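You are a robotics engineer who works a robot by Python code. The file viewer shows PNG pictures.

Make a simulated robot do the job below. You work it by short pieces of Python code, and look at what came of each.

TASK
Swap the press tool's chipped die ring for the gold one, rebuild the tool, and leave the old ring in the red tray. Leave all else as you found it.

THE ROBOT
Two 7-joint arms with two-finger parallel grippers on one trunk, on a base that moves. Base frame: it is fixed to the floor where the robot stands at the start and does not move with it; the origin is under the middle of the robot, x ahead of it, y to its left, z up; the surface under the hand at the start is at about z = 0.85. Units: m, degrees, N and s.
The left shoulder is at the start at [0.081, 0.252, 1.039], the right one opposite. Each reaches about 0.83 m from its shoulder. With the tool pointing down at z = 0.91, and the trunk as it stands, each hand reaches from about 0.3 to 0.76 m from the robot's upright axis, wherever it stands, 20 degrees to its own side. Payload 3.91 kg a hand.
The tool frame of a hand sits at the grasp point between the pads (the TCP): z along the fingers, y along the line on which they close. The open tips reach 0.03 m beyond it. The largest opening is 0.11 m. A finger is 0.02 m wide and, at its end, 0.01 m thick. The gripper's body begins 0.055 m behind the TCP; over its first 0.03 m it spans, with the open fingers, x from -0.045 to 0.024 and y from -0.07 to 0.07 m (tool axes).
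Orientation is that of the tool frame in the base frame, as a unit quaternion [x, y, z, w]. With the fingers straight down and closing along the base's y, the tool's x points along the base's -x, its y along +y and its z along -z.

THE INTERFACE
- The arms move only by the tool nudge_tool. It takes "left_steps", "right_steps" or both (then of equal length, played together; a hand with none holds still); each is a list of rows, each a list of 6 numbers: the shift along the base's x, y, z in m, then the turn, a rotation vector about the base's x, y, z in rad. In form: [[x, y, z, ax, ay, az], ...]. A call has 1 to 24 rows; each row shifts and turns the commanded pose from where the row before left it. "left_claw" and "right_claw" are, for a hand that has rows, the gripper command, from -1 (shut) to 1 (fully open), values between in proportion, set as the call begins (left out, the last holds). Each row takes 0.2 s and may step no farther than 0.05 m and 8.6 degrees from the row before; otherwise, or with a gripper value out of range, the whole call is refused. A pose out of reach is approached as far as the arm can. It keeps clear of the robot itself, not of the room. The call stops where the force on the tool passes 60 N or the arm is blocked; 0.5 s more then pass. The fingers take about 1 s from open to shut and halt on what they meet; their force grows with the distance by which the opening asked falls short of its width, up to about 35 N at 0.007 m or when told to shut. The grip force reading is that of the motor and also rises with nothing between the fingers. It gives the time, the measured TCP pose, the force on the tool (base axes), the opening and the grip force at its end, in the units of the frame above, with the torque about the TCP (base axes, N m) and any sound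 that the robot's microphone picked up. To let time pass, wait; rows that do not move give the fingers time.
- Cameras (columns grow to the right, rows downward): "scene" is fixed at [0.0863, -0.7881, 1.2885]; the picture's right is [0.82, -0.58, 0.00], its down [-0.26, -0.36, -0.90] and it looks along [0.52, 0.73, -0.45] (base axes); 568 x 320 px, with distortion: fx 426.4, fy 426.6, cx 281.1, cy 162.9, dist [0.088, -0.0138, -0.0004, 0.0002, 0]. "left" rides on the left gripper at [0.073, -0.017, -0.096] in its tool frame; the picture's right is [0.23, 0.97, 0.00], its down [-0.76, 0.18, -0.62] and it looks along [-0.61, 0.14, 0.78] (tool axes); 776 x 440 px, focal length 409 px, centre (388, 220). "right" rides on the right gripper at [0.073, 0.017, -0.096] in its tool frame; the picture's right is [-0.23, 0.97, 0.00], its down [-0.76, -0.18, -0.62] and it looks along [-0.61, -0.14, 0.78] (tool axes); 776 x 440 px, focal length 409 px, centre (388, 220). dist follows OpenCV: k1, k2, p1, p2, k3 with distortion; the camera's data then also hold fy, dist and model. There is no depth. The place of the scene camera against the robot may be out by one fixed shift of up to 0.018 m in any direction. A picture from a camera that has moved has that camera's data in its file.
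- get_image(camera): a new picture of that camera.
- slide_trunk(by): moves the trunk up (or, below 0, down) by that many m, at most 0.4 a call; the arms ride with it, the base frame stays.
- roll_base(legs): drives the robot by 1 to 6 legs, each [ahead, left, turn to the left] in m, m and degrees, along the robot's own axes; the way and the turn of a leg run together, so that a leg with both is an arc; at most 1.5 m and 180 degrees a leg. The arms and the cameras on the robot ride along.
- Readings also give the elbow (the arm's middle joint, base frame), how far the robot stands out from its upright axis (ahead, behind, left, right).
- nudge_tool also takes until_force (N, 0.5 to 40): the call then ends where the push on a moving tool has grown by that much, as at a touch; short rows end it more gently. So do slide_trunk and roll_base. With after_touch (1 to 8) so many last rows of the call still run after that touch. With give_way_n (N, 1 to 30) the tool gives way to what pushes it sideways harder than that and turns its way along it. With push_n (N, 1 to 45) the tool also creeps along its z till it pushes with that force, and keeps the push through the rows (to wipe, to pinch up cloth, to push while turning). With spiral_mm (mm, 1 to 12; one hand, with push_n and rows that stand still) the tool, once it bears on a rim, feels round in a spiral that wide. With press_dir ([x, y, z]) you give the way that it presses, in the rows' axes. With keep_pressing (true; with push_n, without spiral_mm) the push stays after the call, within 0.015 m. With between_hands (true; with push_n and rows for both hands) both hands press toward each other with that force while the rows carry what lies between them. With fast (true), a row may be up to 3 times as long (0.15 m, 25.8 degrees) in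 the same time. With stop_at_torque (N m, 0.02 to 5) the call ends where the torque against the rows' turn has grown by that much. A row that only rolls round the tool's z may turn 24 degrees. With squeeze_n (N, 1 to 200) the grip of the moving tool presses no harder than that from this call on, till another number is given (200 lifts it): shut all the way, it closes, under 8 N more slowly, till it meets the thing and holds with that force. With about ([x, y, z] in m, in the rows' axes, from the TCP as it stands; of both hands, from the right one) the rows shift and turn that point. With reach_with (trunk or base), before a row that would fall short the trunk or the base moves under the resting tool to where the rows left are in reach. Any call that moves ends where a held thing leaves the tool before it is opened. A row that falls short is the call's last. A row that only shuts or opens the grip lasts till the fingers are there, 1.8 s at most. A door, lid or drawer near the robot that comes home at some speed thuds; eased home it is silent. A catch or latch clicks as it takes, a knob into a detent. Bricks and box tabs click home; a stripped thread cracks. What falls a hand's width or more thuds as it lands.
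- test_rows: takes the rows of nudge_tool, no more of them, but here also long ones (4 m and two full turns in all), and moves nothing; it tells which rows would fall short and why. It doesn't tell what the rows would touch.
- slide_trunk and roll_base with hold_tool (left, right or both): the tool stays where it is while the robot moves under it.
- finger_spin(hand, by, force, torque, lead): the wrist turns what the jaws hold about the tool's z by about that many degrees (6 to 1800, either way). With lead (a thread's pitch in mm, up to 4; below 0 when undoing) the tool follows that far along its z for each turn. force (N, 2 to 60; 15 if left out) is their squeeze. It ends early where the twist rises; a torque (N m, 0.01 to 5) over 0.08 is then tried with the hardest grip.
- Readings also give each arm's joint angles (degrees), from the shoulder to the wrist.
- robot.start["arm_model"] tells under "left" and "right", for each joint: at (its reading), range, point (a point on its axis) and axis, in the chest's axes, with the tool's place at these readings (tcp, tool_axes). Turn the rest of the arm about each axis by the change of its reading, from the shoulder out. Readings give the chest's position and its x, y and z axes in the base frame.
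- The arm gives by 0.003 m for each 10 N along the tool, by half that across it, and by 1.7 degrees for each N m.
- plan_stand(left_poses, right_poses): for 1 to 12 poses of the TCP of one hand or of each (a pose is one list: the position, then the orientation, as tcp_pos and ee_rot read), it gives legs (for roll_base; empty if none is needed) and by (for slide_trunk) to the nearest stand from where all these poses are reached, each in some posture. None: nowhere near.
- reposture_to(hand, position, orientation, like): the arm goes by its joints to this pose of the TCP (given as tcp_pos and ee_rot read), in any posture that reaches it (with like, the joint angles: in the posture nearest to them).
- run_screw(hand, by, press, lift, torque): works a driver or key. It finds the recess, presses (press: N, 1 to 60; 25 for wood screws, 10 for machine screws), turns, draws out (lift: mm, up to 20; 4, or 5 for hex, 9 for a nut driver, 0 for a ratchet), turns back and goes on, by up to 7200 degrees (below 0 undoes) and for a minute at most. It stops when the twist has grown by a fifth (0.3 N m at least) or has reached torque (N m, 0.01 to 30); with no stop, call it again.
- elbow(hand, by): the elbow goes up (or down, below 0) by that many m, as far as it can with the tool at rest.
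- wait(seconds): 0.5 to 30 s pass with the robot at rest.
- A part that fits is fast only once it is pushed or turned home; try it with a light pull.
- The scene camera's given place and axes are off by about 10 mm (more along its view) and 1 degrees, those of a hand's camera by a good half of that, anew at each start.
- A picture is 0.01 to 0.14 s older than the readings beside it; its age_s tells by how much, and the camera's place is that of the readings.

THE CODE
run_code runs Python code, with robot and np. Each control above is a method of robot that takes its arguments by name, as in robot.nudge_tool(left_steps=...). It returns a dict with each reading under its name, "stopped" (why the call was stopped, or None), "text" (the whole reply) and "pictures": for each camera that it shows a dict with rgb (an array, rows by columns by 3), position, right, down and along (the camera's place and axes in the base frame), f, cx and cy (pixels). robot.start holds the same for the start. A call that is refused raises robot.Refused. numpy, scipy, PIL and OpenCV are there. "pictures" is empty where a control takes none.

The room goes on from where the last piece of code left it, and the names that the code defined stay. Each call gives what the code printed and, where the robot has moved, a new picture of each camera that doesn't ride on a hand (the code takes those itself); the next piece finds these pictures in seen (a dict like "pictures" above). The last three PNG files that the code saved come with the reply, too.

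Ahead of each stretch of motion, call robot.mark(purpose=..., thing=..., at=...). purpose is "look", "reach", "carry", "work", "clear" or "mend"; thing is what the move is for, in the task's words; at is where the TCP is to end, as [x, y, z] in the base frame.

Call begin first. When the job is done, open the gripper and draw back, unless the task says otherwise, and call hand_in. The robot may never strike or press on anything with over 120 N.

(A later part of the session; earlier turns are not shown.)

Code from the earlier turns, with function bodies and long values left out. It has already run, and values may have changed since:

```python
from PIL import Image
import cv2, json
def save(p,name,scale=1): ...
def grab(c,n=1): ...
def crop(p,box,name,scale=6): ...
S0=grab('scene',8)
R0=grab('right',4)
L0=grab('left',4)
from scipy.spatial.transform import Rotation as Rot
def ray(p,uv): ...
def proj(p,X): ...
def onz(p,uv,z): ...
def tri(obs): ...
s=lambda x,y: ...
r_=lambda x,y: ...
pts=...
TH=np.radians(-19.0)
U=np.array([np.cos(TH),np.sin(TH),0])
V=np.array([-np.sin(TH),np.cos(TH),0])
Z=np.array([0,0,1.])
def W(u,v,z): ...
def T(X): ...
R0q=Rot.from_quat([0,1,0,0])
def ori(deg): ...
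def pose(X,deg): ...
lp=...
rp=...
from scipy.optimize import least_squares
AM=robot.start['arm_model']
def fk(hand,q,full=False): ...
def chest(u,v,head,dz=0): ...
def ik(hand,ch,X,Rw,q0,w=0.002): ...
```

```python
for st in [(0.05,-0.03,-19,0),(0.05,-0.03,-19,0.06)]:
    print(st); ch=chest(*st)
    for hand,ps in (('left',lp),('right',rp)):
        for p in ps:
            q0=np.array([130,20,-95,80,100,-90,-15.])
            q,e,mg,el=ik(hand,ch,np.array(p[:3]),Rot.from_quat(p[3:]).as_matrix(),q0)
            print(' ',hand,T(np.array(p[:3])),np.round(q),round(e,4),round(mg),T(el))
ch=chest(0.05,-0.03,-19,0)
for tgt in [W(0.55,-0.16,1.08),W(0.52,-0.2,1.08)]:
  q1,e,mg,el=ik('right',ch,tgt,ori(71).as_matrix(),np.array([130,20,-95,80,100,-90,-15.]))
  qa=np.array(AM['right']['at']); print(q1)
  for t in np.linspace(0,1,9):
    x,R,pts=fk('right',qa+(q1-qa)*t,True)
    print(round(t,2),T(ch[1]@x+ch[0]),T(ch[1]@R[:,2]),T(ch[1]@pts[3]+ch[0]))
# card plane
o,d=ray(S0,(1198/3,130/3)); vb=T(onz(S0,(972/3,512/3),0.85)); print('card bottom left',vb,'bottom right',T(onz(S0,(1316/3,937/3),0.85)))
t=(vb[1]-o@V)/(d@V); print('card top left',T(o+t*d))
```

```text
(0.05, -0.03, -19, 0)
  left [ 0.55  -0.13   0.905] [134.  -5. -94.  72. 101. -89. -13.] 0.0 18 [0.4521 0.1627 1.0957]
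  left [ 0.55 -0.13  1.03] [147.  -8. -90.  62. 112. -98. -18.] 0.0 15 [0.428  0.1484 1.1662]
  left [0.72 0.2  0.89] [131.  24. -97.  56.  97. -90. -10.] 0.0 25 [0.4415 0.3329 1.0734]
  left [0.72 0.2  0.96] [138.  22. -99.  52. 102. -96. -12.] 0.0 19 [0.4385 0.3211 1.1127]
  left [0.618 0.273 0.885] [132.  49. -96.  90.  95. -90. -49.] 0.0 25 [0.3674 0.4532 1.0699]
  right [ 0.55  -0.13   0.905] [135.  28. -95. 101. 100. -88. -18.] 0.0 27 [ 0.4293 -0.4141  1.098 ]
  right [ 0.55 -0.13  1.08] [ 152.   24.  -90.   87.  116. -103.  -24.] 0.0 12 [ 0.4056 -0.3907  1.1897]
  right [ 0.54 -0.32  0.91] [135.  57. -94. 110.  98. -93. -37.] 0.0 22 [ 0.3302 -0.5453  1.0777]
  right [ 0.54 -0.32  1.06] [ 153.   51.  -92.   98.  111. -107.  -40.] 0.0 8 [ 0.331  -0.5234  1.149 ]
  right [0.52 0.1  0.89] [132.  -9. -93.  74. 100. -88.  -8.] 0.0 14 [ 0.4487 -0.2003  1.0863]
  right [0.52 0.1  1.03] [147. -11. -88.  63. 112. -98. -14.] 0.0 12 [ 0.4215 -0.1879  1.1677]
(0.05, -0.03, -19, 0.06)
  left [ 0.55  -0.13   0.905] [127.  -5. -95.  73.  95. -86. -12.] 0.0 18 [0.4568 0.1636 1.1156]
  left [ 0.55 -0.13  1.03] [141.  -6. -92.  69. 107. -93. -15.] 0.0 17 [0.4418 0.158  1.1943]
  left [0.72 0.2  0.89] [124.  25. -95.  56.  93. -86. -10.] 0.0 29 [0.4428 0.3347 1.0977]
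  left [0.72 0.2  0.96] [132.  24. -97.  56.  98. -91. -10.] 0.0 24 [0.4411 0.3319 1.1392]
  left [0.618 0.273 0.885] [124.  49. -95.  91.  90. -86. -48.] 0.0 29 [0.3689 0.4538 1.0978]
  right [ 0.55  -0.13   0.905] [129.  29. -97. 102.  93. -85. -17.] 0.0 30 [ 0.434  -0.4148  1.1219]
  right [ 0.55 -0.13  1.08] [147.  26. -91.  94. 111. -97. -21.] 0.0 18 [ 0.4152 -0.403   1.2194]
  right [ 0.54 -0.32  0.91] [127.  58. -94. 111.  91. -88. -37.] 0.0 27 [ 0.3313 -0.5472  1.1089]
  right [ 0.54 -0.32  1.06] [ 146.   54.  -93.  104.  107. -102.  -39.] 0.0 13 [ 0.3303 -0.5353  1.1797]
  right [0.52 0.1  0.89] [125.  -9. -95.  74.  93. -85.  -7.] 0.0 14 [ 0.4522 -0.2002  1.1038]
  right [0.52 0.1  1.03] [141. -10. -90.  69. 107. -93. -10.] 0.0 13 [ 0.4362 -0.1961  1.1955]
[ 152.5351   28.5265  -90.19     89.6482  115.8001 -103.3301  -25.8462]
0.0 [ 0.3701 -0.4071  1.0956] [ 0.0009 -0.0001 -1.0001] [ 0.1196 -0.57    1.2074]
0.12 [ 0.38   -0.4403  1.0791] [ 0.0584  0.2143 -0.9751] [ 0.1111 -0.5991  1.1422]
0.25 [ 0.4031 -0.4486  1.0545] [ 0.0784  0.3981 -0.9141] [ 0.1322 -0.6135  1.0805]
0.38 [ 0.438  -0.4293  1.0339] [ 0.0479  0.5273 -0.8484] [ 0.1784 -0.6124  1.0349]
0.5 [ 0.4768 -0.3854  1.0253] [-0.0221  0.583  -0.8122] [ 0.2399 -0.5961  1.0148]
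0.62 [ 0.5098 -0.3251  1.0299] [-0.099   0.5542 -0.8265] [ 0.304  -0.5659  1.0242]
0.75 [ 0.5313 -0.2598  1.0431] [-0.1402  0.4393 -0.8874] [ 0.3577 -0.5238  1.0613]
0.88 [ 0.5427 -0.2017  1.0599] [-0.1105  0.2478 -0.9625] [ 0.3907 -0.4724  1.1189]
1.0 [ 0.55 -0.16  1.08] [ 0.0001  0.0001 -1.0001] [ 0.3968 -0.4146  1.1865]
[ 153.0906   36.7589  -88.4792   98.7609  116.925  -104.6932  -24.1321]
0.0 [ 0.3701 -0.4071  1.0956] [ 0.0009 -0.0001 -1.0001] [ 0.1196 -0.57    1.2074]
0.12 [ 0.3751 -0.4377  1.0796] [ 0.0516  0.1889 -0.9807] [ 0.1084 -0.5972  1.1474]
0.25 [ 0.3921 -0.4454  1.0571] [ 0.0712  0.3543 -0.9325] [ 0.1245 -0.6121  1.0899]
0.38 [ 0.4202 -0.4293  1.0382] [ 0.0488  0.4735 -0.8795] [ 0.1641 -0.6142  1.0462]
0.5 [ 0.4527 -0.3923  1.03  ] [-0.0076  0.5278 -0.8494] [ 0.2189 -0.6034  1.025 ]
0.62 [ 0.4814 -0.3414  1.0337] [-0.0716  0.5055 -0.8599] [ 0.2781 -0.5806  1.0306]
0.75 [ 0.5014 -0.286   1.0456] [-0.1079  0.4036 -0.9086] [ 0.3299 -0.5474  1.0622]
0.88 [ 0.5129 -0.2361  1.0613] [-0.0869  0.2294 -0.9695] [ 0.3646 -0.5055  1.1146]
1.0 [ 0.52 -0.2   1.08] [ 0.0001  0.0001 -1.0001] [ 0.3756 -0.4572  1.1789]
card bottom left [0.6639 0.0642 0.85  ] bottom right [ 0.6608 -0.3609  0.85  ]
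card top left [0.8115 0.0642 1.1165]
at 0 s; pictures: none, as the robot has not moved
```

```python
def show(r,keys=None):
    print('stopped:',r.get('stopped'))
    print(r['text'])
robot.mark(purpose='reach',thing='press tool',at=[float(x) for x in W(0.55,-0.15,1.075)])
r=robot.slide_trunk(by=0.05); show(r)
if not r['stopped']:
    r=robot.roll_base(legs=[[0.047,-0.038,-19]]); show(r)
ST=r
S1=grab('scene',4); R1=grab('right',3); L1=grab('left',3)
crop(R1,(0,0,776,440),'right.png',2); crop(L1,(0,0,776,440),'left.png',2)
```

```text
stopped: None
clock: 1.2
left_tcp_pos: [0.4774, -0.0029, 1.0865]
left_ee_rot: [0.0, 1.0, 0.001, 0.0]
left_ft_force: [0.1, 0.2, -0.3]
left_torque: [-0.02, -0.03, -0.01]
left_grip_width: 0.1099
left_grip_force: 0.1
left_joint angles: [128.5, 7.0, -66.4, 84.3, 95.9, -115.1, 80.4]
left_elbow: [0.401, 0.2643, 1.1425]
right_tcp_pos: [0.3231, -0.3772, 1.1462]
right_ee_rot: [0.0, 1.0, 0.0, 0.001]
right_ft_force: [-0.4, -0.2, 0.1]
right_torque: [-0.03, 0.0, 0.02]
right_grip_width: 0.1098
right_grip_force: 0.0
right_joint angles: [42.5, 120.7, 19.2, 119.7, 132.4, -99.1, 35.3]
right_elbow: [0.0659, -0.5339, 1.268]
trunk travel left (down, up): [-0.35, 0.164]
robot x, y, heading: [0.0015, 0.0006, 0.1]
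stands out: [0.525, 0.306, 0.336, 0.614]
chest position: [0.0551, -0.0005, 1.096]
chest axes: [[0.8595, 0.0001, -0.5112], [0.0, 1.0, 0.0001], [0.5112, -0.0001, 0.8595]]
stopped: None
clock: 2.8
left_tcp_pos: [0.4927, -0.1968, 1.0866]
left_ee_rot: [0.159, 0.987, 0.0, 0.0]
left_ft_force: [0.9, 0.6, 0.9]
left_torque: [-0.03, -0.01, 0.0]
left_grip_width: 0.1099
left_grip_force: 0.0
left_joint angles: [128.6, 7.0, -66.3, 84.3, 96.0, -115.1, 80.4]
left_elbow: [0.5022, 0.0777, 1.1437]
right_tcp_pos: [0.2266, -0.503, 1.1471]
right_ee_rot: [0.16, 0.987, 0.0, 0.002]
right_ft_force: [-0.4, 0.8, -0.1]
right_torque: [-0.03, 0.0, 0.01]
right_grip_width: 0.1098
right_grip_force: 0.1
right_joint angles: [42.6, 120.7, 19.2, 119.7, 132.5, -99.1, 35.3]
right_elbow: [-0.066, -0.5685, 1.2678]
trunk travel left (down, up): [-0.35, 0.164]
robot x, y, heading: [0.0383, -0.0457, -18.3]
stands out: [0.524, 0.307, 0.337, 0.613]
chest position: [0.0932, -0.0604, 1.0965]
chest axes: [[0.8158, -0.2716, -0.5106], [0.3155, 0.9489, -0.0008], [0.4848, -0.1604, 0.8598]]
at 3 s; pictures: scene, right.png, left.png
```

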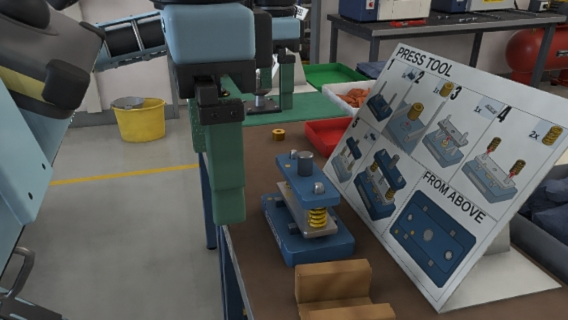

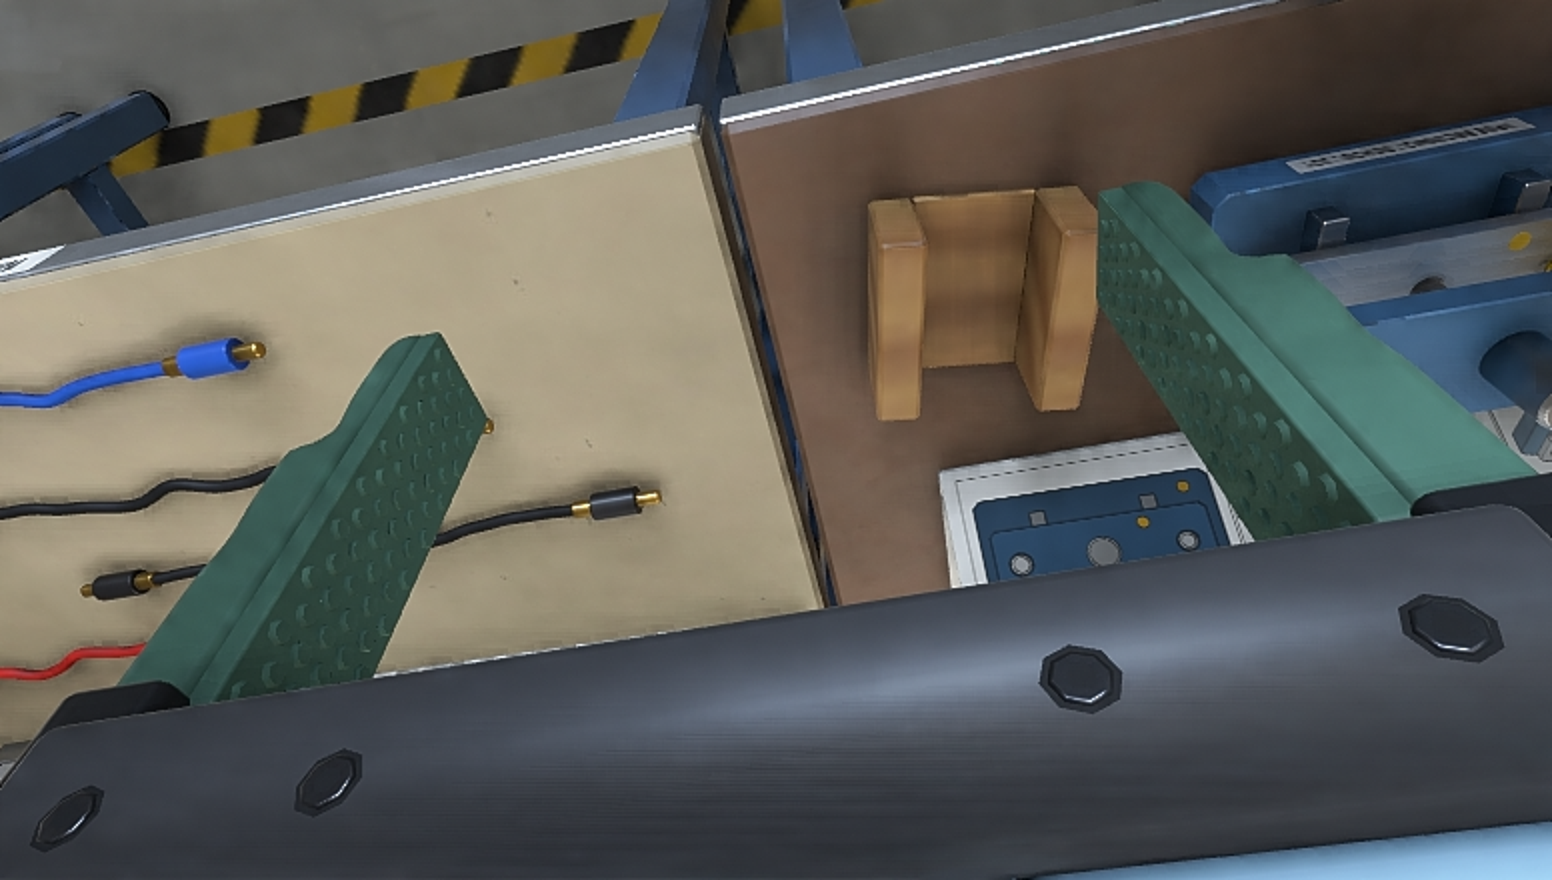

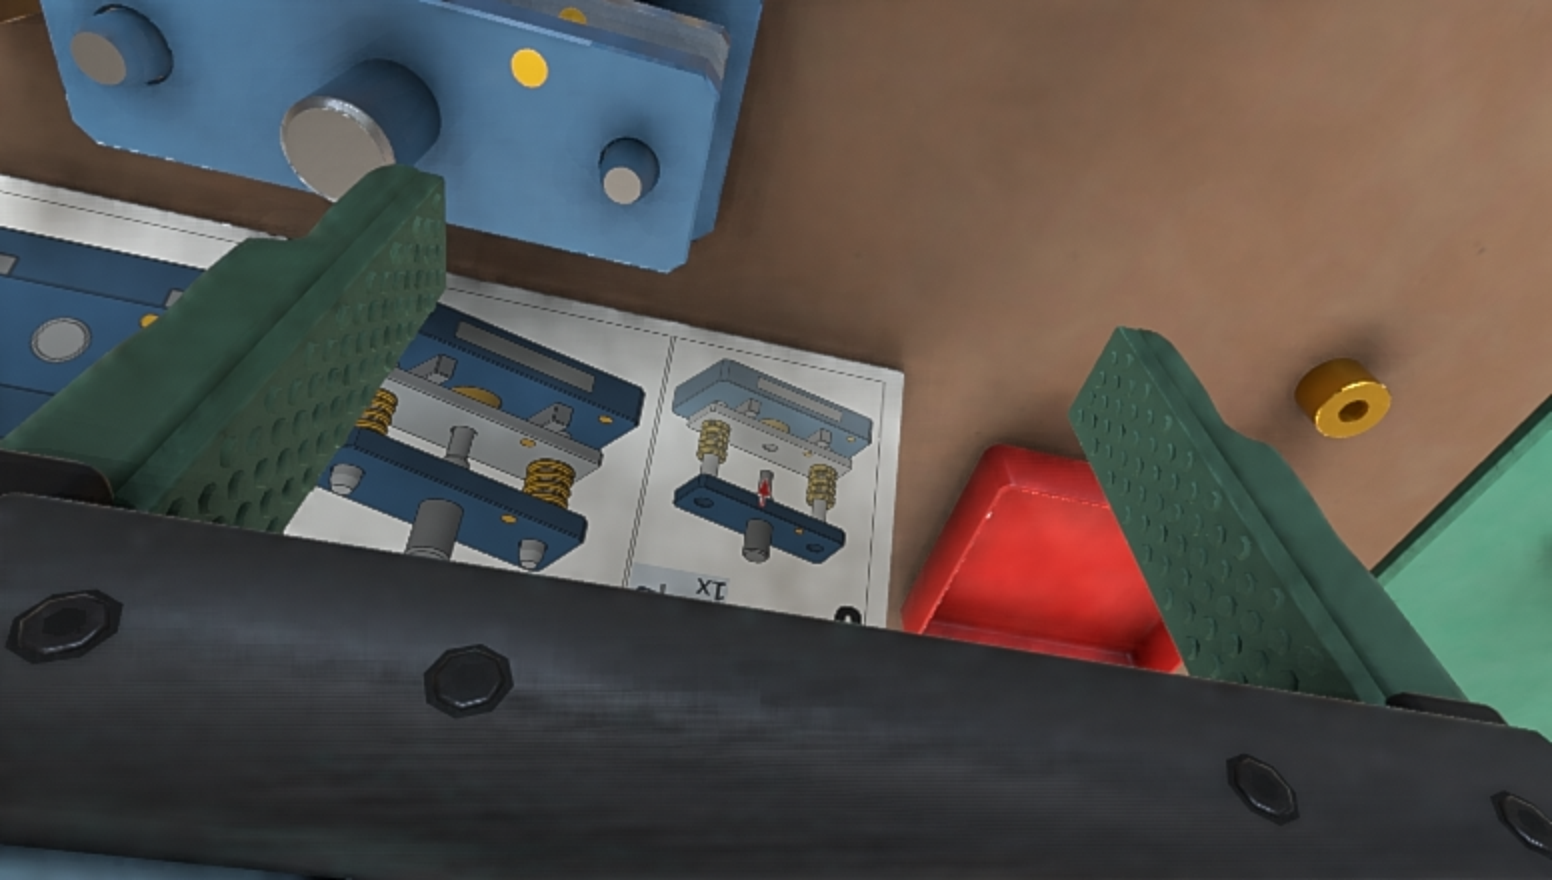

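```python
from scipy.spatial.transform import Slerp
def cur(h): return np.array(ST[h+'_tcp_pos']),Rot.from_quat(ST[h+'_ee_rot'])
def yaw_of(R): 
    y=R.as_matrix()[:,1]; return np.degrees(np.arctan2(-y[0],y[1]))
def brief(r):
    print('stopped:',r.get('stopped'),'| t',r['clock'])
    for h in ('left','right'):
        R=Rot.from_quat(r[h+'_ee_rot'])
        print(' ',h,'uvz',T(np.array(r[h+'_tcp_pos'])),'yaw %.2f'%yaw_of(R),'axis',T(R.as_matrix()[:,2])[:2],'F',np.round(T(np.array(r[h+'_ft_force'])),1),'M',np.round(T(np.array(r[h+'_torque'])),2),'w',r[h+'_grip_width'],'gf',r[h+'_grip_force'],'q',np.round(r[h+'_joint angles']))
    known=('left_','right_','clock','trunk travel','robot x','stands out','chest ')
    for l in r['text'].split('\n'):
        if not l.startswith(known) or 'mean' in l: print('  >',l)
def path_rows(X0,R0,wps,R1=None,step=0.04,n=None,rnd=0.02,rspan=(0,1),ease=True):
    """rows along a corner-rounded polyline from X0 through wps (base frame)"""
    P=[np.array(X0,float)]+[np.array(w,float) for w in wps]
    pts=[P[0]]
    for i in range(1,len(P)-1):
        a=P[i-1]-P[i]; b=P[i+1]-P[i]; la=np.linalg.norm(a); lb=np.linalg.norm(b)
        ri=rnd[i-1] if hasattr(rnd,'__len__') else rnd
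        A=P[i]+a/la*min(ri,la/2); B=P[i]+b/lb*min(ri,lb/2)
        for t in np.linspace(0,1,9): pts.append((1-t)**2*A+2*t*(1-t)*P[i]+t*t*B)
    pts.append(P[-1]); pts=np.array(pts)
    s=np.r_[0,np.cumsum(np.linalg.norm(np.diff(pts,axis=0),axis=1))]; L=s[-1]
    rv=(R1*R0.inv()).as_rotvec() if R1 is not None else np.zeros(3)
    ang=np.degrees(np.linalg.norm(rv))/(rspan[1]-rspan[0])
    if n is None: n=int(np.ceil(max(L/step,ang/8.0,1)))+(1 if ease and max(L/step,ang/8)>1.5 else 0)
    w=np.ones(n)
    if ease and n>2: w[0]=0.6; w[-1]=0.45
    f=np.r_[0,np.cumsum(w)/w.sum()]
    Q=np.stack([np.interp(f*L,s+np.arange(len(s))*1e-12,pts[:,k]) for k in range(3)],1)
    g=np.clip((f-rspan[0])/(rspan[1]-rspan[0]),0,1)
    return [[float(x) for x in np.r_[Q[i+1]-Q[i],rv*(g[i+1]-g[i])]] for i in range(n)]
def claw(w): return float(np.clip(w/0.11*2-1,-1,1))
def go(h,wps,yaw=None,width=None,step=0.04,n=None,rnd=0.02,rspan=(0,1),ease=True,extra=0,quiet=False,R1=None,**kw):
    global ST
    X0,Rr=cur(h)
    if R1 is None and yaw is not None: R1=ori(yaw)
    rows=path_rows(X0,Rr,[W(*w) for w in wps],R1,step,n,rnd,rspan,ease)+[[0.]*6]*extra
    a={h+'_steps':rows}
    if width is not None: a[h+'_claw']=claw(width)
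    ST=robot.nudge_tool(**a,**kw)
    if not quiet: brief(ST)
    return ST
def mark(p,thing,uvz): robot.mark(purpose=p,thing=thing,at=[round(float(x),4) for x in W(*uvz)])
def stash(p,h):
    p['tcp']=cur(h); return p
stash(R1,'right'); stash(L1,'left')
X0,Rr=cur('left')
rows=path_rows(X0,Rr,[W(0.59,0.29,1.03)],ori(-109))
t=robot.test_rows(left_steps=rows); print(len(rows),t['text'])
```

```text
13 every row is in reach
at 3 s; pictures: scene
```

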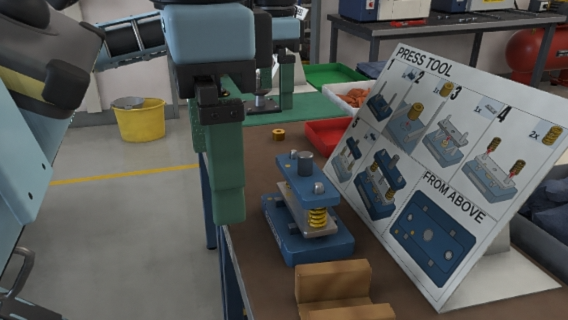

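```python
print('fixture',T(onz(S1,(262,108),0.85)))
mark('clear','press tool',(0.59,0.29,1.03))
go('left',[(0.59,0.29,1.03)],yaw=-109,width=0.06)
if not ST['stopped']:
    mark('reach','top plate',(0.55,-0.145,1.06))
    ST=robot.reposture_to(hand='right',position=[float(x) for x in W(0.55,-0.145,1.06)],orientation=[float(x) for x in ori(71).as_quat()],like=[144,28,-92,94,108,-96,-22]); brief(ST)
R2=stash(grab('right',3),'right'); L2=stash(grab('left',3),'left')
crop(R2,(0,0,776,440),'right.png',2); crop(L2,(0,0,776,440),'left.png',2)
```

```text
fixture [0.6325 0.5106 0.85  ]
stopped: None | t 5.7
  left uvz [0.5909 0.2874 1.0294] yaw -109.28 axis [-0.0007 -0.0044] F [-0.3  0.2 -0.1] M [-0.01 -0.    0.01] w 0.0603 gf 0.0 q [ 132.   50.  -83.   91.   98. -105.  -49.]
  right uvz [ 0.3783 -0.4025  1.1466] yaw -18.42 axis [0.0039 0.0007] F [-0.   0.4 -0.5] M [ 0.03 -0.01 -0.01] w 0.1098 gf 0.0 q [ 43. 121.  19. 120. 133. -99.  35.]
  > left joints allow a turn about the tool's z of: [120.0, -220.0]
Traceback (most recent call last):
  File "code9", line 7, in <module>
    ST=robot.reposture_to(hand='right',position=[float(x) for x in W(0.55,-0.145,1.06)],orientation=[float(x) for x in ori(71).as_quat()],like=[144,28,-92,94,108,-96,-22]); brief(ST)
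Refused: it found no way there; nothing moved
at 6 s; pictures: scene
```

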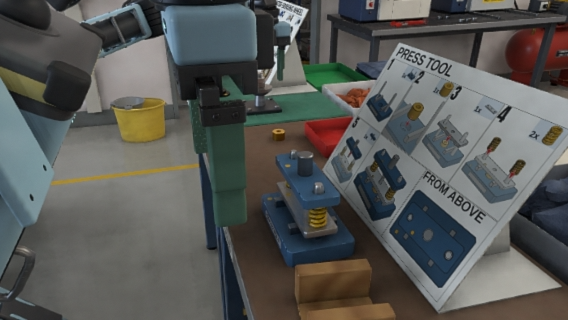

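```python
def chest_now(): return np.array(ST['chest position']),np.array(ST['chest axes']).T
ch=chest_now(); qa=np.array(ST['right_joint angles'])
for tgt in [(0.55,-0.145,1.06),(0.55,-0.16,1.09),(0.53,-0.2,1.08),(0.52,-0.25,1.09)]:
  q1,e,mg,el=ik('right',ch,W(*tgt),ori(71).as_matrix(),np.array([130,20,-95,80,100,-90,-15.]))
  a=ch[1]@fk('right',qa)[0]+ch[0]; b=W(*tgt)
  xs=np.array([ch[1]@fk('right',qa+(q1-qa)*t)[0]+ch[0] for t in np.linspace(0,1,21)])
  dev=np.linalg.norm(np.cross(xs-a,(b-a)/np.linalg.norm(b-a)),axis=1).max()
  print(tgt,np.round(q1),'min z',xs[:,2].min().round(3),'dev',dev.round(3))
X0,Rr=cur('right')
for wps in ([(0.55,-0.145,1.06)],[(0.55,-0.13,1.06),(0.55,-0.13,0.91)],[(0.55,-0.13,1.06),(0.52,0.09,1.02)]):
    rows=path_rows(X0,Rr,[W(*w) for w in wps],ori(71),step=0.05)
    print(wps,len(rows),robot.test_rows(right_steps=rows)['text'])
L2=stash(grab('left',3),'left'); crop(L2,(0,0,776,440),'left.png',2)
```

```text
(0.55, -0.145, 1.06) [144.  30. -93.  96. 111. -96. -22.] min z 1.041 dev 0.105
(0.55, -0.16, 1.09) [147.  31. -93.  94. 114. -99. -25.] min z 1.056 dev 0.102
(0.53, -0.2, 1.08) [ 147.   39.  -92.  102.  113. -100.  -24.] min z 1.053 dev 0.093
(0.52, -0.25, 1.09) [ 149.   46.  -92.  105.  114. -102.  -29.] min z 1.058 dev 0.088
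[(0.55, -0.145, 1.06)] 13 right hand would fall short: row 12, 13 (row 12: joint 2 at its end (1 is at the shoulder); short by 0.011 m and 3.0 degrees; another posture of the arm reaches the last pose; with reach_with the robot looks for a place from which the rows are in reach)
[(0.55, -0.13, 1.06), (0.55, -0.13, 0.91)] 13 right hand would fall short: row 8, 9 (row 8: joint 2 at its end (1 is at the shoulder); short by 0.005 m and 1.0 degrees; another posture of the arm reaches the last pose; with reach_with the robot looks for a place from which the rows are in reach)
[(0.55, -0.13, 1.06), (0.52, 0.09, 1.02)] 13 right hand would fall short: row 7, 8, 9, 10, 11, 12, 13 (row 7: joint 2 at its end (1 is at the shoulder); short by 0.009 m and 2.0 degrees; another posture of the arm reaches the last pose; with reach_with the robot looks for a place from which the rows are in reach)
at 6 s; pictures: scene, left.png
```

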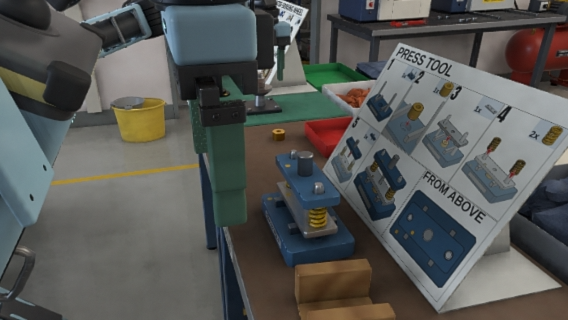

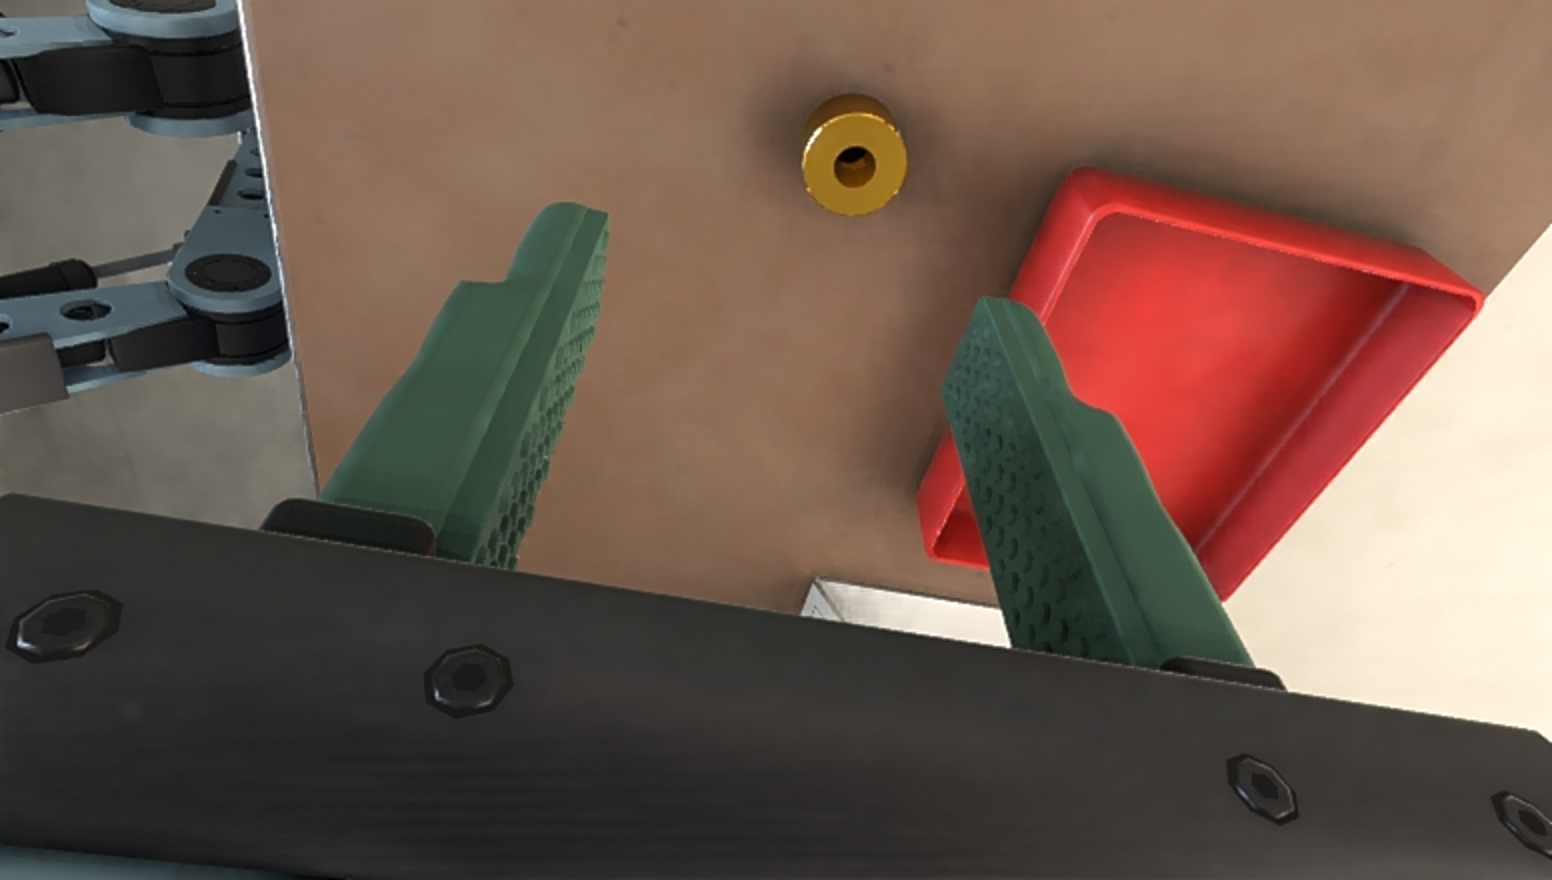

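```python
done=False
for tgt in [(0.55,-0.15,1.08),(0.55,-0.16,1.10),(0.53,-0.18,1.10),(0.52,-0.22,1.11),(0.50,-0.2,1.12),(0.48,-0.25,1.12)]:
    q1,e,mg,el=ik('right',ch,W(*tgt),ori(71).as_matrix(),np.array([130,20,-95,80,100,-90,-15.]))
    try:
        mark('reach','top plate',tgt)
        ST=robot.reposture_to(hand='right',position=[float(x) for x in W(*tgt)],orientation=[float(x) for x in ori(71).as_quat()],like=[float(x) for x in q1]); brief(ST); done=True; break
    except robot.Refused as e: print(tgt,e)
if done:
    R2=stash(grab('right',3),'right'); crop(R2,(0,0,776,440),'right.png',2)
```

```text
(0.55, -0.15, 1.08) it found no way there; nothing moved
(0.55, -0.16, 1.1) it found no way there; nothing moved
(0.53, -0.18, 1.1) it found no way there; nothing moved
stopped: None | t 10.3
  left uvz [0.5908 0.2873 1.0291] yaw -109.22 axis [-0.0007 -0.0044] F [-0.3  0.5  0.1] M [0.   0.   0.01] w 0.0603 gf 0.1 q [ 132.   50.  -83.   91.   98. -105.  -48.]
  right uvz [ 0.5199 -0.2202  1.1093] yaw 71.04 axis [ 0.0005 -0.0028] F [-0.1 -0.   0.3] M [-0.    0.01 -0.01] w 0.1098 gf 0.1 q [ 146.   41.  -86.  102.  114. -106.  -25.]
at 10 s; pictures: scene, right.png
```

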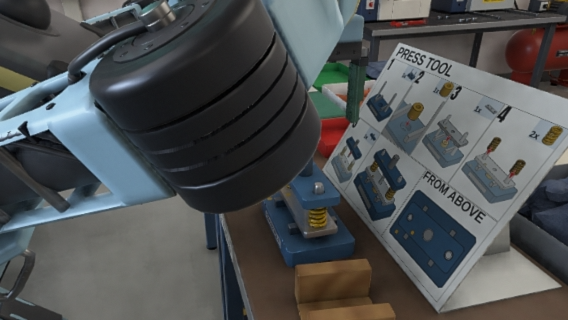

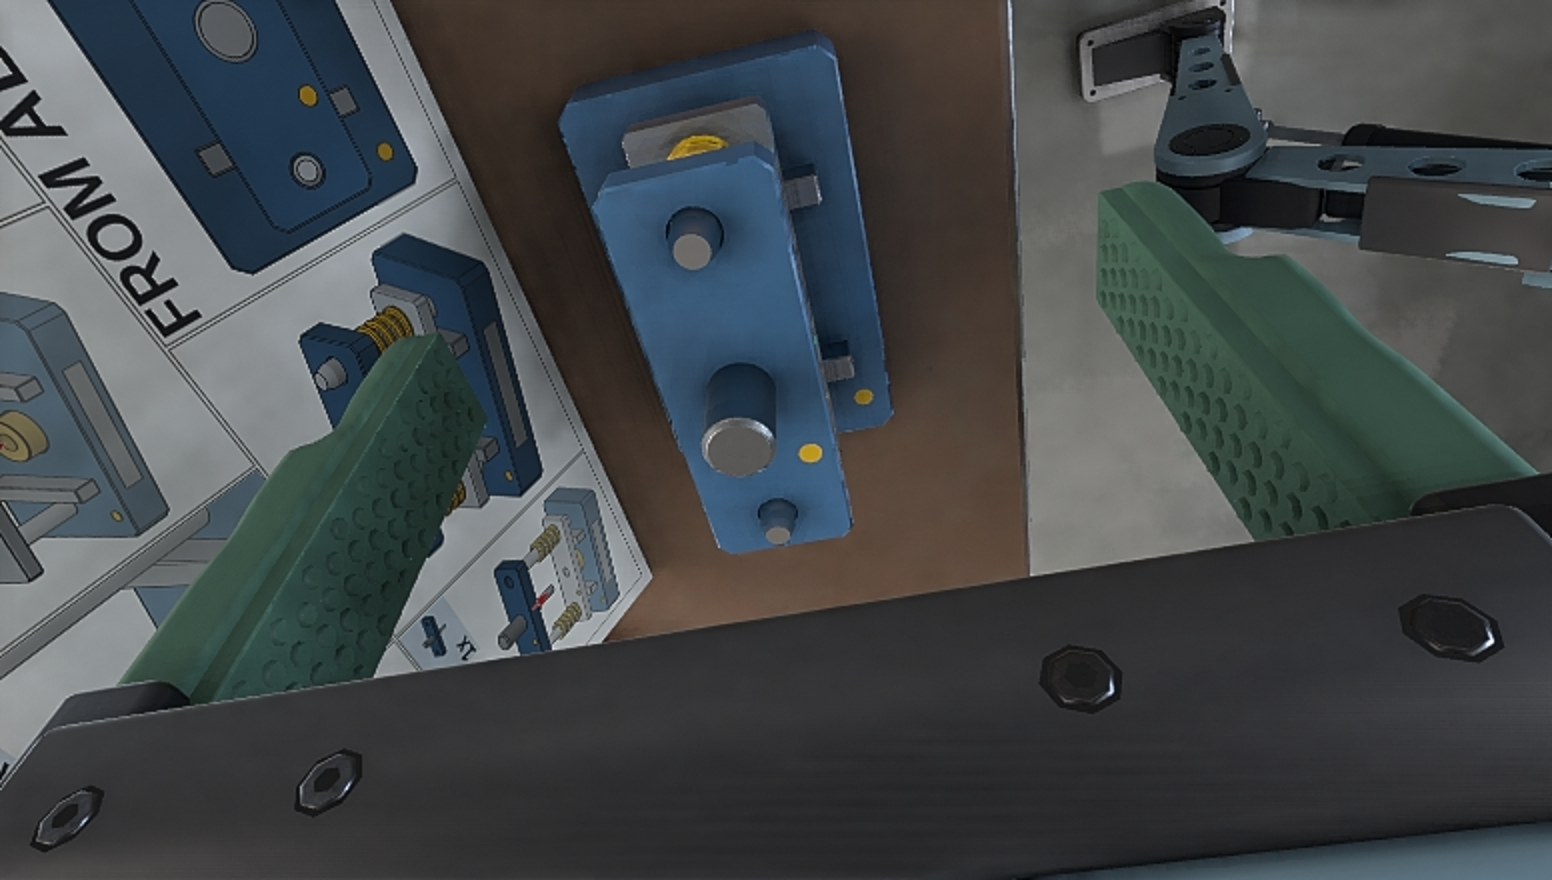

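```python
from scipy import ndimage as ndi
def blob(p,uv,rad,kind='sim',tol=28,vis=None):
    """ellipse fit of the region of like colour round uv (continuous px coords)"""
    k=6; x0=int(uv[0]-rad); y0=int(uv[1]-rad); n=int(2*rad+1)
    im=np.pad(np.asarray(p['rgb'],np.float32),((60,60),(60,60),(0,0)),mode='edge')[y0+60:y0+60+n,x0+60:x0+60+n]
    im=cv2.resize(im,None,fx=k,fy=k,interpolation=cv2.INTER_CUBIC)
    cx=int((uv[0]-x0)*k); cy=int((uv[1]-y0)*k)
    if kind=='yellow':
        g=(im[...,0]+im[...,1])/2-im[...,2]; m=g>(g[cy,cx]+np.median(g))/2
    else:
        c=np.median(im[cy-4:cy+5,cx-4:cx+5].reshape(-1,3),0)
        if kind=='warm':
            g=im[...,0]; m=g>c[0]-tol
        else: m=np.linalg.norm(im-c,axis=2)<tol
    lab,_=ndi.label(m); m=ndi.binary_fill_holes(lab==lab[cy,cx])
    cs,_=cv2.findContours(m.astype(np.uint8),cv2.RETR_EXTERNAL,cv2.CHAIN_APPROX_NONE)
    c=max(cs,key=len); e=cv2.fitEllipse(c)
    if vis is not None:
        o=np.clip(im,0,255).astype(np.uint8).copy(); cv2.ellipse(o,e,(255,0,0),1); vis.append(cv2.resize(o,(200,200)))
    return np.array([x0+(e[0][0]+.5)/k,y0+(e[0][1]+.5)/k]),np.array(e[1])/k
def sheet(vis,name,w=7):
    vis=vis+[np.zeros_like(vis[0])]*((-len(vis))%w)
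    Image.fromarray(np.vstack([np.hstack(vis[i:i+w]) for i in range(0,len(vis),w)])).save(name)
R0['tcp']=(np.array(robot.start['right_tcp_pos']),Rot.from_quat(robot.start['right_ee_rot']))
L0['tcp']=(np.array(robot.start['left_tcp_pos']),Rot.from_quat(robot.start['left_ee_rot']))
for p in (R0,R1,R2): p['cam']='right'
for p in (L0,L1,L2): p['cam']='left'
for p in (S0,S1): p['cam']='scene'
OBS=[]; vis=[]
def add(name,p,uv,rad=None,kind='sim',tol=28,sig=0.4):
    if rad: uv,ax=blob(p,uv,rad,kind,tol,vis); print(name,p['cam'],uv.round(2),ax.round(1))
    OBS.append((name,p,np.array(uv,float),sig))
add('dotTop',R0,(584.4,229),12,'yellow'); add('dotTop',L1,(264.5,34),16,'yellow'); add('dotTop',R2,(405,226.5),11,'yellow'); add('dotTop',S0,(287.6,165.7),5,'yellow')
add('dotStr',R0,(558.2,187.6),10,'yellow'); add('dotStr',R1,(760,121),10,'yellow'); add('dotStr',S0,(288.3,194.4),sig=0.7)
add('dotBase',R2,(432,198.5),9,'yellow'); add('dotBase',S0,(269.7,198.7),5,'yellow')
add('pilA',R0,(453.6,249.4),15,'warm',60); add('pilA',L1,(49,29),22,'warm',25); add('pilA',R2,(346,125.5),15,'warm',25); add('pilA',S0,(318.9,184.2),sig=1)
add('pilB',R0,(616,262.2),sig=0.8); add('pilB',L1,(311,93),15,'warm',30); add('pilB',R2,(389,266),11,'warm',25); add('pilB',S0,(293.7,150.7),sig=1)
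add('shank',R2,(369.5,223.5),24,'warm',30); add('shank',S0,(305.86,154.57),sig=0.6)
add('cdot1',R0,(392.5,276),6,'yellow'); add('cdot1',R1,(591.5,243),6,'yellow'); add('cdot1',R2,(193,76),9,'yellow'); add('cdot1',S0,(396.4,231.5),4,'yellow')
add('cdot2',R0,(366,290.5),6,'yellow'); add('cdot2',R1,(571.5,261),6,'yellow'); add('cdot2',R2,(154,48),9,'yellow'); add('cdot2',S0,(412.4,232.6),4,'yellow')
add('cshank',R0,(339.5,302),13,'warm',25); add('cshank',R1,(551.5,275.5),12,'warm',25); add('cshank',L1,(30,170),22,'warm',25); add('cshank',S0,(428,234.8),10,'warm',25)
add('gold',L0,(402.7,278.7),sig=0.6); add('gold',L1,(676.5,204.3),sig=0.6); add('gold',L2,(427.2,82),sig=0.6)
sheet(vis,'blobs.png')
crop(S1,(255,110,375,170),'s1.png',10)
```

```text
dotTop right [584.45 228.93] [ 8.3 12.5]
dotTop left [264.71  34.08] [16.2 19.6]
dotTop right [405.3  226.61] [ 8.7 11. ]
dotTop scene [287.79 165.79] [3.1 4.4]
dotStr right [558.4  187.81] [ 7.4 10.3]
dotStr right [760.2  120.59] [ 6.6 11.5]
dotBase right [431.94 198.44] [7.  8.5]
dotBase scene [269.89 198.84] [2.9 4.1]
pilA right [453.61 249.66] [11.6 16.1]
pilA left [49.   29.24] [20.3 32.8]
pilA right [346.07 125.91] [17.4 18.9]
pilB left [311.22  92.85] [17.1 19. ]
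pilB right [389.06 267.8 ] [ 8.6 12. ]
shank right [365.32 227.13] [37.6 48.7]
cdot1 right [392.58 275.74] [5.3 5.5]
cdot1 right [591.52 243.11] [4.7 5.5]
cdot1 right [192.62  75.86] [6.9 8.7]
cdot1 scene [396.6  231.64] [3.3 3.8]
cdot2 right [365.96 290.21] [5.5 5.6]
cdot2 right [571.61 261.03] [4.6 5.5]
cdot2 right [154.07  47.9 ] [ 8.  10.2]
cdot2 scene [412.4  232.69] [3.2 3.7]
cshank right [339.4  302.27] [15.8 16.7]
cshank right [551.71 276.13] [13.3 16.1]
cshank left [ 30.25 169.31] [19.2 23.4]
cshank scene [428.13 235.15] [ 9.1 11.8]
at 10 s; pictures: blobs.png, s1.png
```

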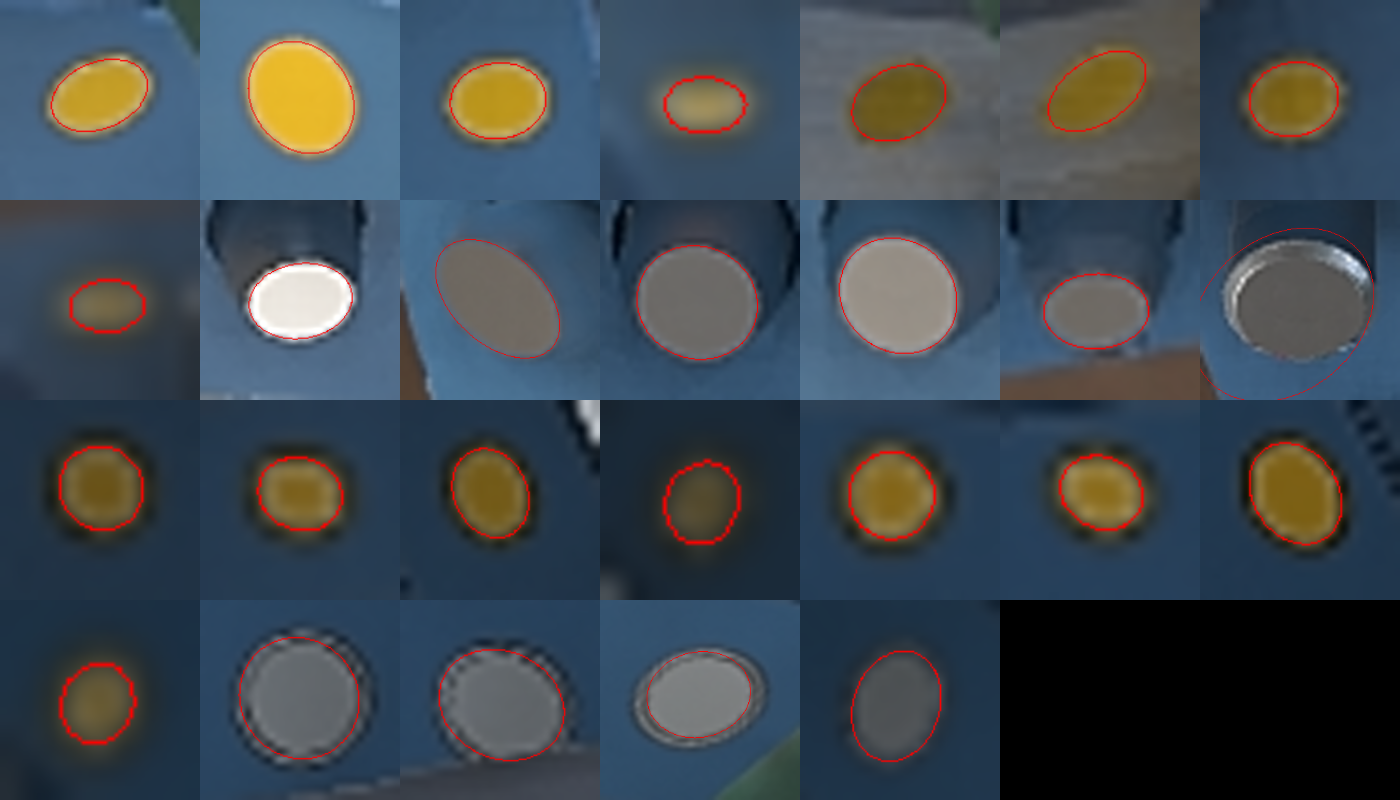

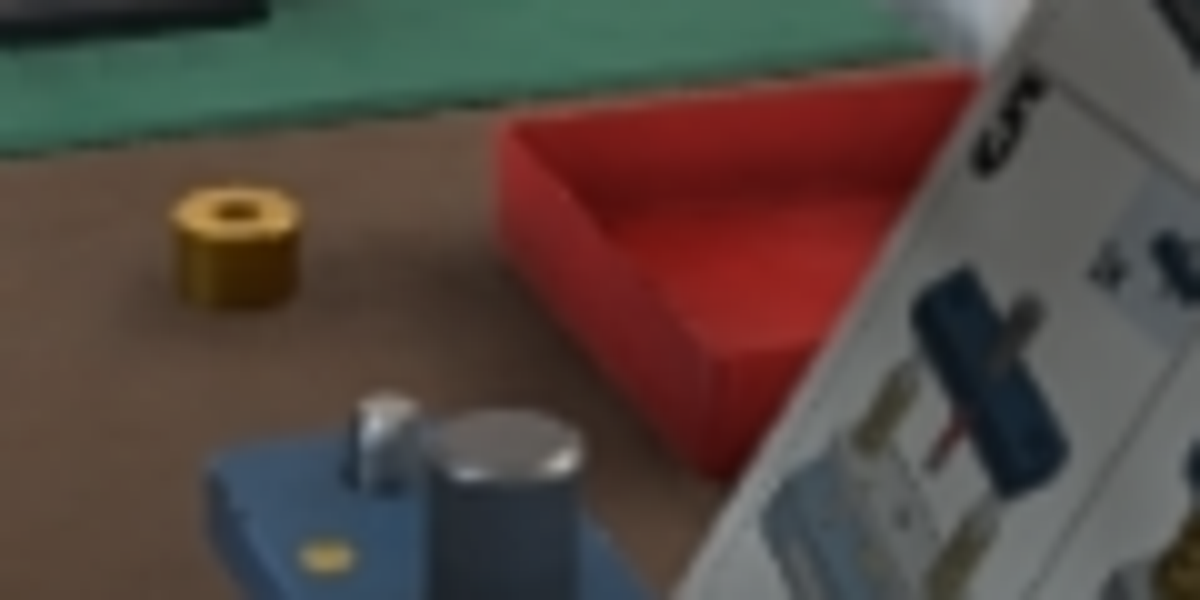

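```python
OBS=[o for o in OBS if not (o[0]=='shank' and o[1] is R2)]
add('shank',R2,(345+102*49/200,199+105*49/200),sig=0.6)
add('gold',S1,(255+23.7,110+21.1),sig=0.5)
CAL={c:np.zeros(6) for c in ('left','right','scene')}
def cal(p,c=None):
    c=CAL[p['cam']] if c is None else c
    Rc=np.stack([p['right'],p['down'],p['along']],1)
    Rn=Rc@Rot.from_rotvec(c[3:]).as_matrix()
    q={k:p[k] for k in p}; q['position']=np.array(p['position'])+Rc@c[:3]
    q['right'],q['down'],q['along']=Rn[:,0],Rn[:,1],Rn[:,2]
    return q
PT={}
def solve(verbose=True):
    global CAL,PT
    names=[n for n in dict.fromkeys(o[0] for o in OBS) if sum(o[0]==n for o in OBS)>1]
    x0=np.concatenate([np.zeros(18)]+[tri([(o[1],o[2]) for o in OBS if o[0]==n])[0] for n in names])
    ci={'left':0,'right':6,'scene':12}
    sg=np.r_[[.004]*3,[.008]*3,[.004]*3,[.008]*3,[.01]*3,[.015]*3]
    def f(x):
        r=[]
        for n,p,uv,s_ in OBS:
            if n not in names: continue
            i=18+3*names.index(n); j=ci[p['cam']]
            r+=list((proj(cal(p,x[j:j+6]),x[i:i+3])[0]-uv)/s_)
        return np.r_[r,x[:18]/sg]
    s_=least_squares(f,x0,x_scale=0.001,loss='soft_l1',f_scale=2)
    C=np.linalg.inv(s_.jac.T@s_.jac); sd=np.sqrt(np.diag(C))
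    for c,j in ci.items():
        CAL[c]=s_.x[j:j+6]
        if verbose: print(c,(s_.x[j:j+3]*1000).round(1),np.degrees(s_.x[j+3:j+6]).round(2),'sd',(sd[j:j+3]*1000).round(1),np.degrees(sd[j+3:j+6]).round(2))
    for k,n in enumerate(names):
        PT[n]=s_.x[18+3*k:21+3*k]
        if verbose: print(n,T(PT[n]),'sd',(sd[18+3*k:21+3*k]*1000).round(1),'res',[float(np.linalg.norm(proj(cal(o[1]),PT[n])[0]-o[2]).round(1)) for o in OBS if o[0]==n])
solve()
d=PT['pilB']-PT['pilA']; print('pillars',np.linalg.norm(d),np.degrees(np.arctan2(d[1],d[0])),T((PT['pilA']+PT['pilB'])/2))
```

```text
left [-1.3  4.4  0.8] [ 0.34 -0.23  0.01] sd [1.5 2.1 2.4] [0.28 0.24 0.13]
right [1.5 0.2 1.4] [-0.09  0.37  0.25] sd [0.8 2.1 2.4] [0.19 0.17 0.1 ]
scene [ 0.6 -0.6 18. ] [ 0.23 -0.03  0.01] sd [2.9 4.6 3.1] [0.29 0.21 0.26]
dotTop [ 0.5313 -0.0927  0.9611] sd [0.6 0.4 3. ] res [0.8, 0.4, 0.1, 0.2]
dotStr [ 0.5318 -0.0939  0.907 ] sd [1.5 0.8 3.4] res [0.5, 0.5, 0.2]
dotBase [ 0.5088 -0.0552  0.8792] sd [1.1 1.5 3.6] res [0.0, 0.1]
pilA [ 0.5491 -0.1898  0.975 ] sd [0.4 0.5 2.9] res [0.7, 0.2, 0.5, 0.2]
pilB [ 0.5509 -0.0644  0.9737] sd [0.8 0.5 3. ] res [1.3, 0.1, 0.3, 0.4]
shank [ 0.5496 -0.1277  0.9954] sd [1.2 1.5 3.5] res [0.2, 0.1]
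cdot1 [ 0.6705 -0.2187  0.8879] sd [0.9 0.9 3.2] res [0.3, 0.2, 0.1, 0.2]
cdot2 [ 0.6787 -0.2461  0.9032] sd [0.8 1.  3.2] res [0.2, 0.2, 0.1, 0.2]
cshank [ 0.6866 -0.272   0.9148] sd [0.9 1.  3.1] res [0.7, 0.4, 0.2, 0.2]
gold [0.6189 0.2731 0.8717] sd [0.6 0.7 3.3] res [2.4, 0.4, 0.7, 0.0]
pillars 0.12538998593072995 70.16466115344097 [ 0.55   -0.1271  0.9743]
at 10 s; pictures: none, as the robot has not moved
```

```python
from PIL import ImageDraw
def view(p,box,name,scale=4,pts=None,lines=None,gain=1.0,grid=20):
    im=Image.fromarray(np.clip(np.asarray(p['rgb'])*gain,0,255).astype(np.uint8)).crop(box)
    im=im.resize((int(im.width*scale),int(im.height*scale)),Image.BICUBIC); d=ImageDraw.Draw(im)
    f=lambda uv:((uv[0]-box[0])*scale,(uv[1]-box[1])*scale)
    if grid:
        for x in range((box[0]//grid+1)*grid,box[2],grid): d.line([f((x,box[1])),(f((x,0))[0],6)],fill=(255,255,255)); d.text((f((x,0))[0]+2,6),str(x),fill=(255,255,255))
        for y in range((box[1]//grid+1)*grid,box[3],grid): d.line([f((box[0],y)),(6,f((0,y))[1])],fill=(255,255,255)); d.text((8,f((0,y))[1]-4),str(y),fill=(255,255,255))
    c=cal(p)
    for X in (pts or []):
        x,y=f(proj(c,X)[0]); d.line([(x-4,y),(x+4,y)],fill=(255,0,0)); d.line([(x,y-4),(x,y+4)],fill=(255,0,0))
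    for L in (lines or []):
        uv=proj(c,np.array(L))
        if len(uv)>12:
            for a in uv: x,y=f(a); d.ellipse([x-1,y-1,x+1,y+1],fill=(255,0,0))
        else: d.line([f(a) for a in uv],fill=(255,0,0))
    im.save(name)
def circ(C,r,n=24): return [np.array(C)+r*(np.cos(t)*U+np.sin(t)*V) for t in np.linspace(0,2*np.pi,n,endpoint=False)]
def rect(C,a,b,yaw):
    e=np.array([np.cos(np.radians(yaw)),np.sin(np.radians(yaw)),0]); g=np.cross(Z,e)
    return [np.array(C)+sa*a*e+sb*b*g for sa,sb in [(1,1),(1,-1),(-1,-1),(-1,1),(1,1)]]
cR2=cal(R2)
for n,uv in [('L edge',(594/2,208/2)),('L edge',(718/2,546/2)),('R edge',(777/2,168/2)),('R edge',(853/2,528/2)),('near',(608/2,186/2)),('near',(757/2,156/2)),('far',(732/2,554/2)),('far',(845/2,537/2))]:
    print(n,T(onz(cR2,uv,0.961)))
for p,l in [(R0,[(420,172),(478,182),(652,224),(699,233),(660,433),(614,429)]),(R1,[(877,246),(922,244),(1059,234),(1097,231),(1079,409),(1039,410),(919,418),(878,419)])]:
    print([T(onz(cal(p),(x/2,y/2),0.900)) for x,y in l])
print(tri([(cal(R0),(652/2,224/2)),(cal(R1),(1059/2,234/2)),(cal(S0),s(408,1015))]))
def intool(p,uv,z=None,y=None):
    o,d=ray(cal(p),uv); X,R=p['tcp']; o=R.inv().apply(o-X); d=R.inv().apply(d)
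    return o+d*((z-o[2])/d[2] if z is not None else (y-o[1])/d[1])
for uv in [(1099/2,193/2),(1098/2,302/2),(440/2,334/2),(487/2,417/2)]:
    print('tip',intool(R2,uv,z=0.03),intool(R2,uv,y=0.0549*np.sign(uv[0]-388)))
for uv in [(444/2,178/2),(445/2,290/2),(1117/2,327/2),(1069/2,412/2)]:
    print('tipL',intool(L0,uv,z=0.03),intool(L0,uv,y=0.0549*np.sign(uv[0]-388)))
view(R2,(260,0,470,290),'r2.png',4.5,lines=[rect(W(0.55,-0.127,0.961),0.081,0.025,70.2)])
```

```text
L edge [ 0.5774 -0.205   0.961 ]
L edge [ 0.5797 -0.0517  0.961 ]
R edge [ 0.5191 -0.2044  0.961 ]
R edge [ 0.522 -0.049  0.961]
near [ 0.5708 -0.2106  0.961 ]
near [ 0.5242 -0.2093  0.961 ]
far [ 0.5752 -0.0456  0.961 ]
far [ 0.5262 -0.0445  0.961 ]
[array([ 0.4749, -0.3727,  0.9   ]), array([ 0.4766, -0.3524,  0.9   ]), array([ 0.4867, -0.2894,  0.9   ]), array([ 0.4886, -0.2717,  0.9   ]), array([ 0.5867, -0.2852,  0.9   ]), array([ 0.5864, -0.3058,  0.9   ])]
[array([ 0.4743, -0.3728,  0.9   ]), array([ 0.4778, -0.3529,  0.9   ]), array([ 0.4865, -0.2924,  0.9   ]), array([ 0.4887, -0.2758,  0.9   ]), array([ 0.5888, -0.2825,  0.9   ]), array([ 0.5848, -0.303 ,  0.9   ]), array([ 0.5761, -0.3649,  0.9   ]), array([ 0.5719, -0.386 ,  0.9   ])]
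(array([ 0.3642, -0.4329,  0.9033]), [0.0016, 0.0025, 0.0012])
tip [0.0108 0.0586 0.03  ] [0.0164 0.0549 0.0183]
tip [-0.0095  0.0588  0.03  ] [-0.0016  0.0549  0.0179]
tip [ 0.0108 -0.0558  0.03  ] [ 0.0116 -0.0549  0.0284]
tip [-0.0082 -0.0558  0.03  ] [-0.0072 -0.0549  0.0285]
tipL [ 0.0101 -0.0591  0.03  ] [ 0.0161 -0.0549  0.0168]
tipL [-0.0104 -0.0593  0.03  ] [-0.002  -0.0549  0.0164]
tipL [0.0098 0.0583 0.03  ] [0.0125 0.0549 0.0242]
tipL [-0.0096  0.0583  0.03  ] [-0.0061  0.0549  0.0243]
at 10 s; pictures: r2.png
```

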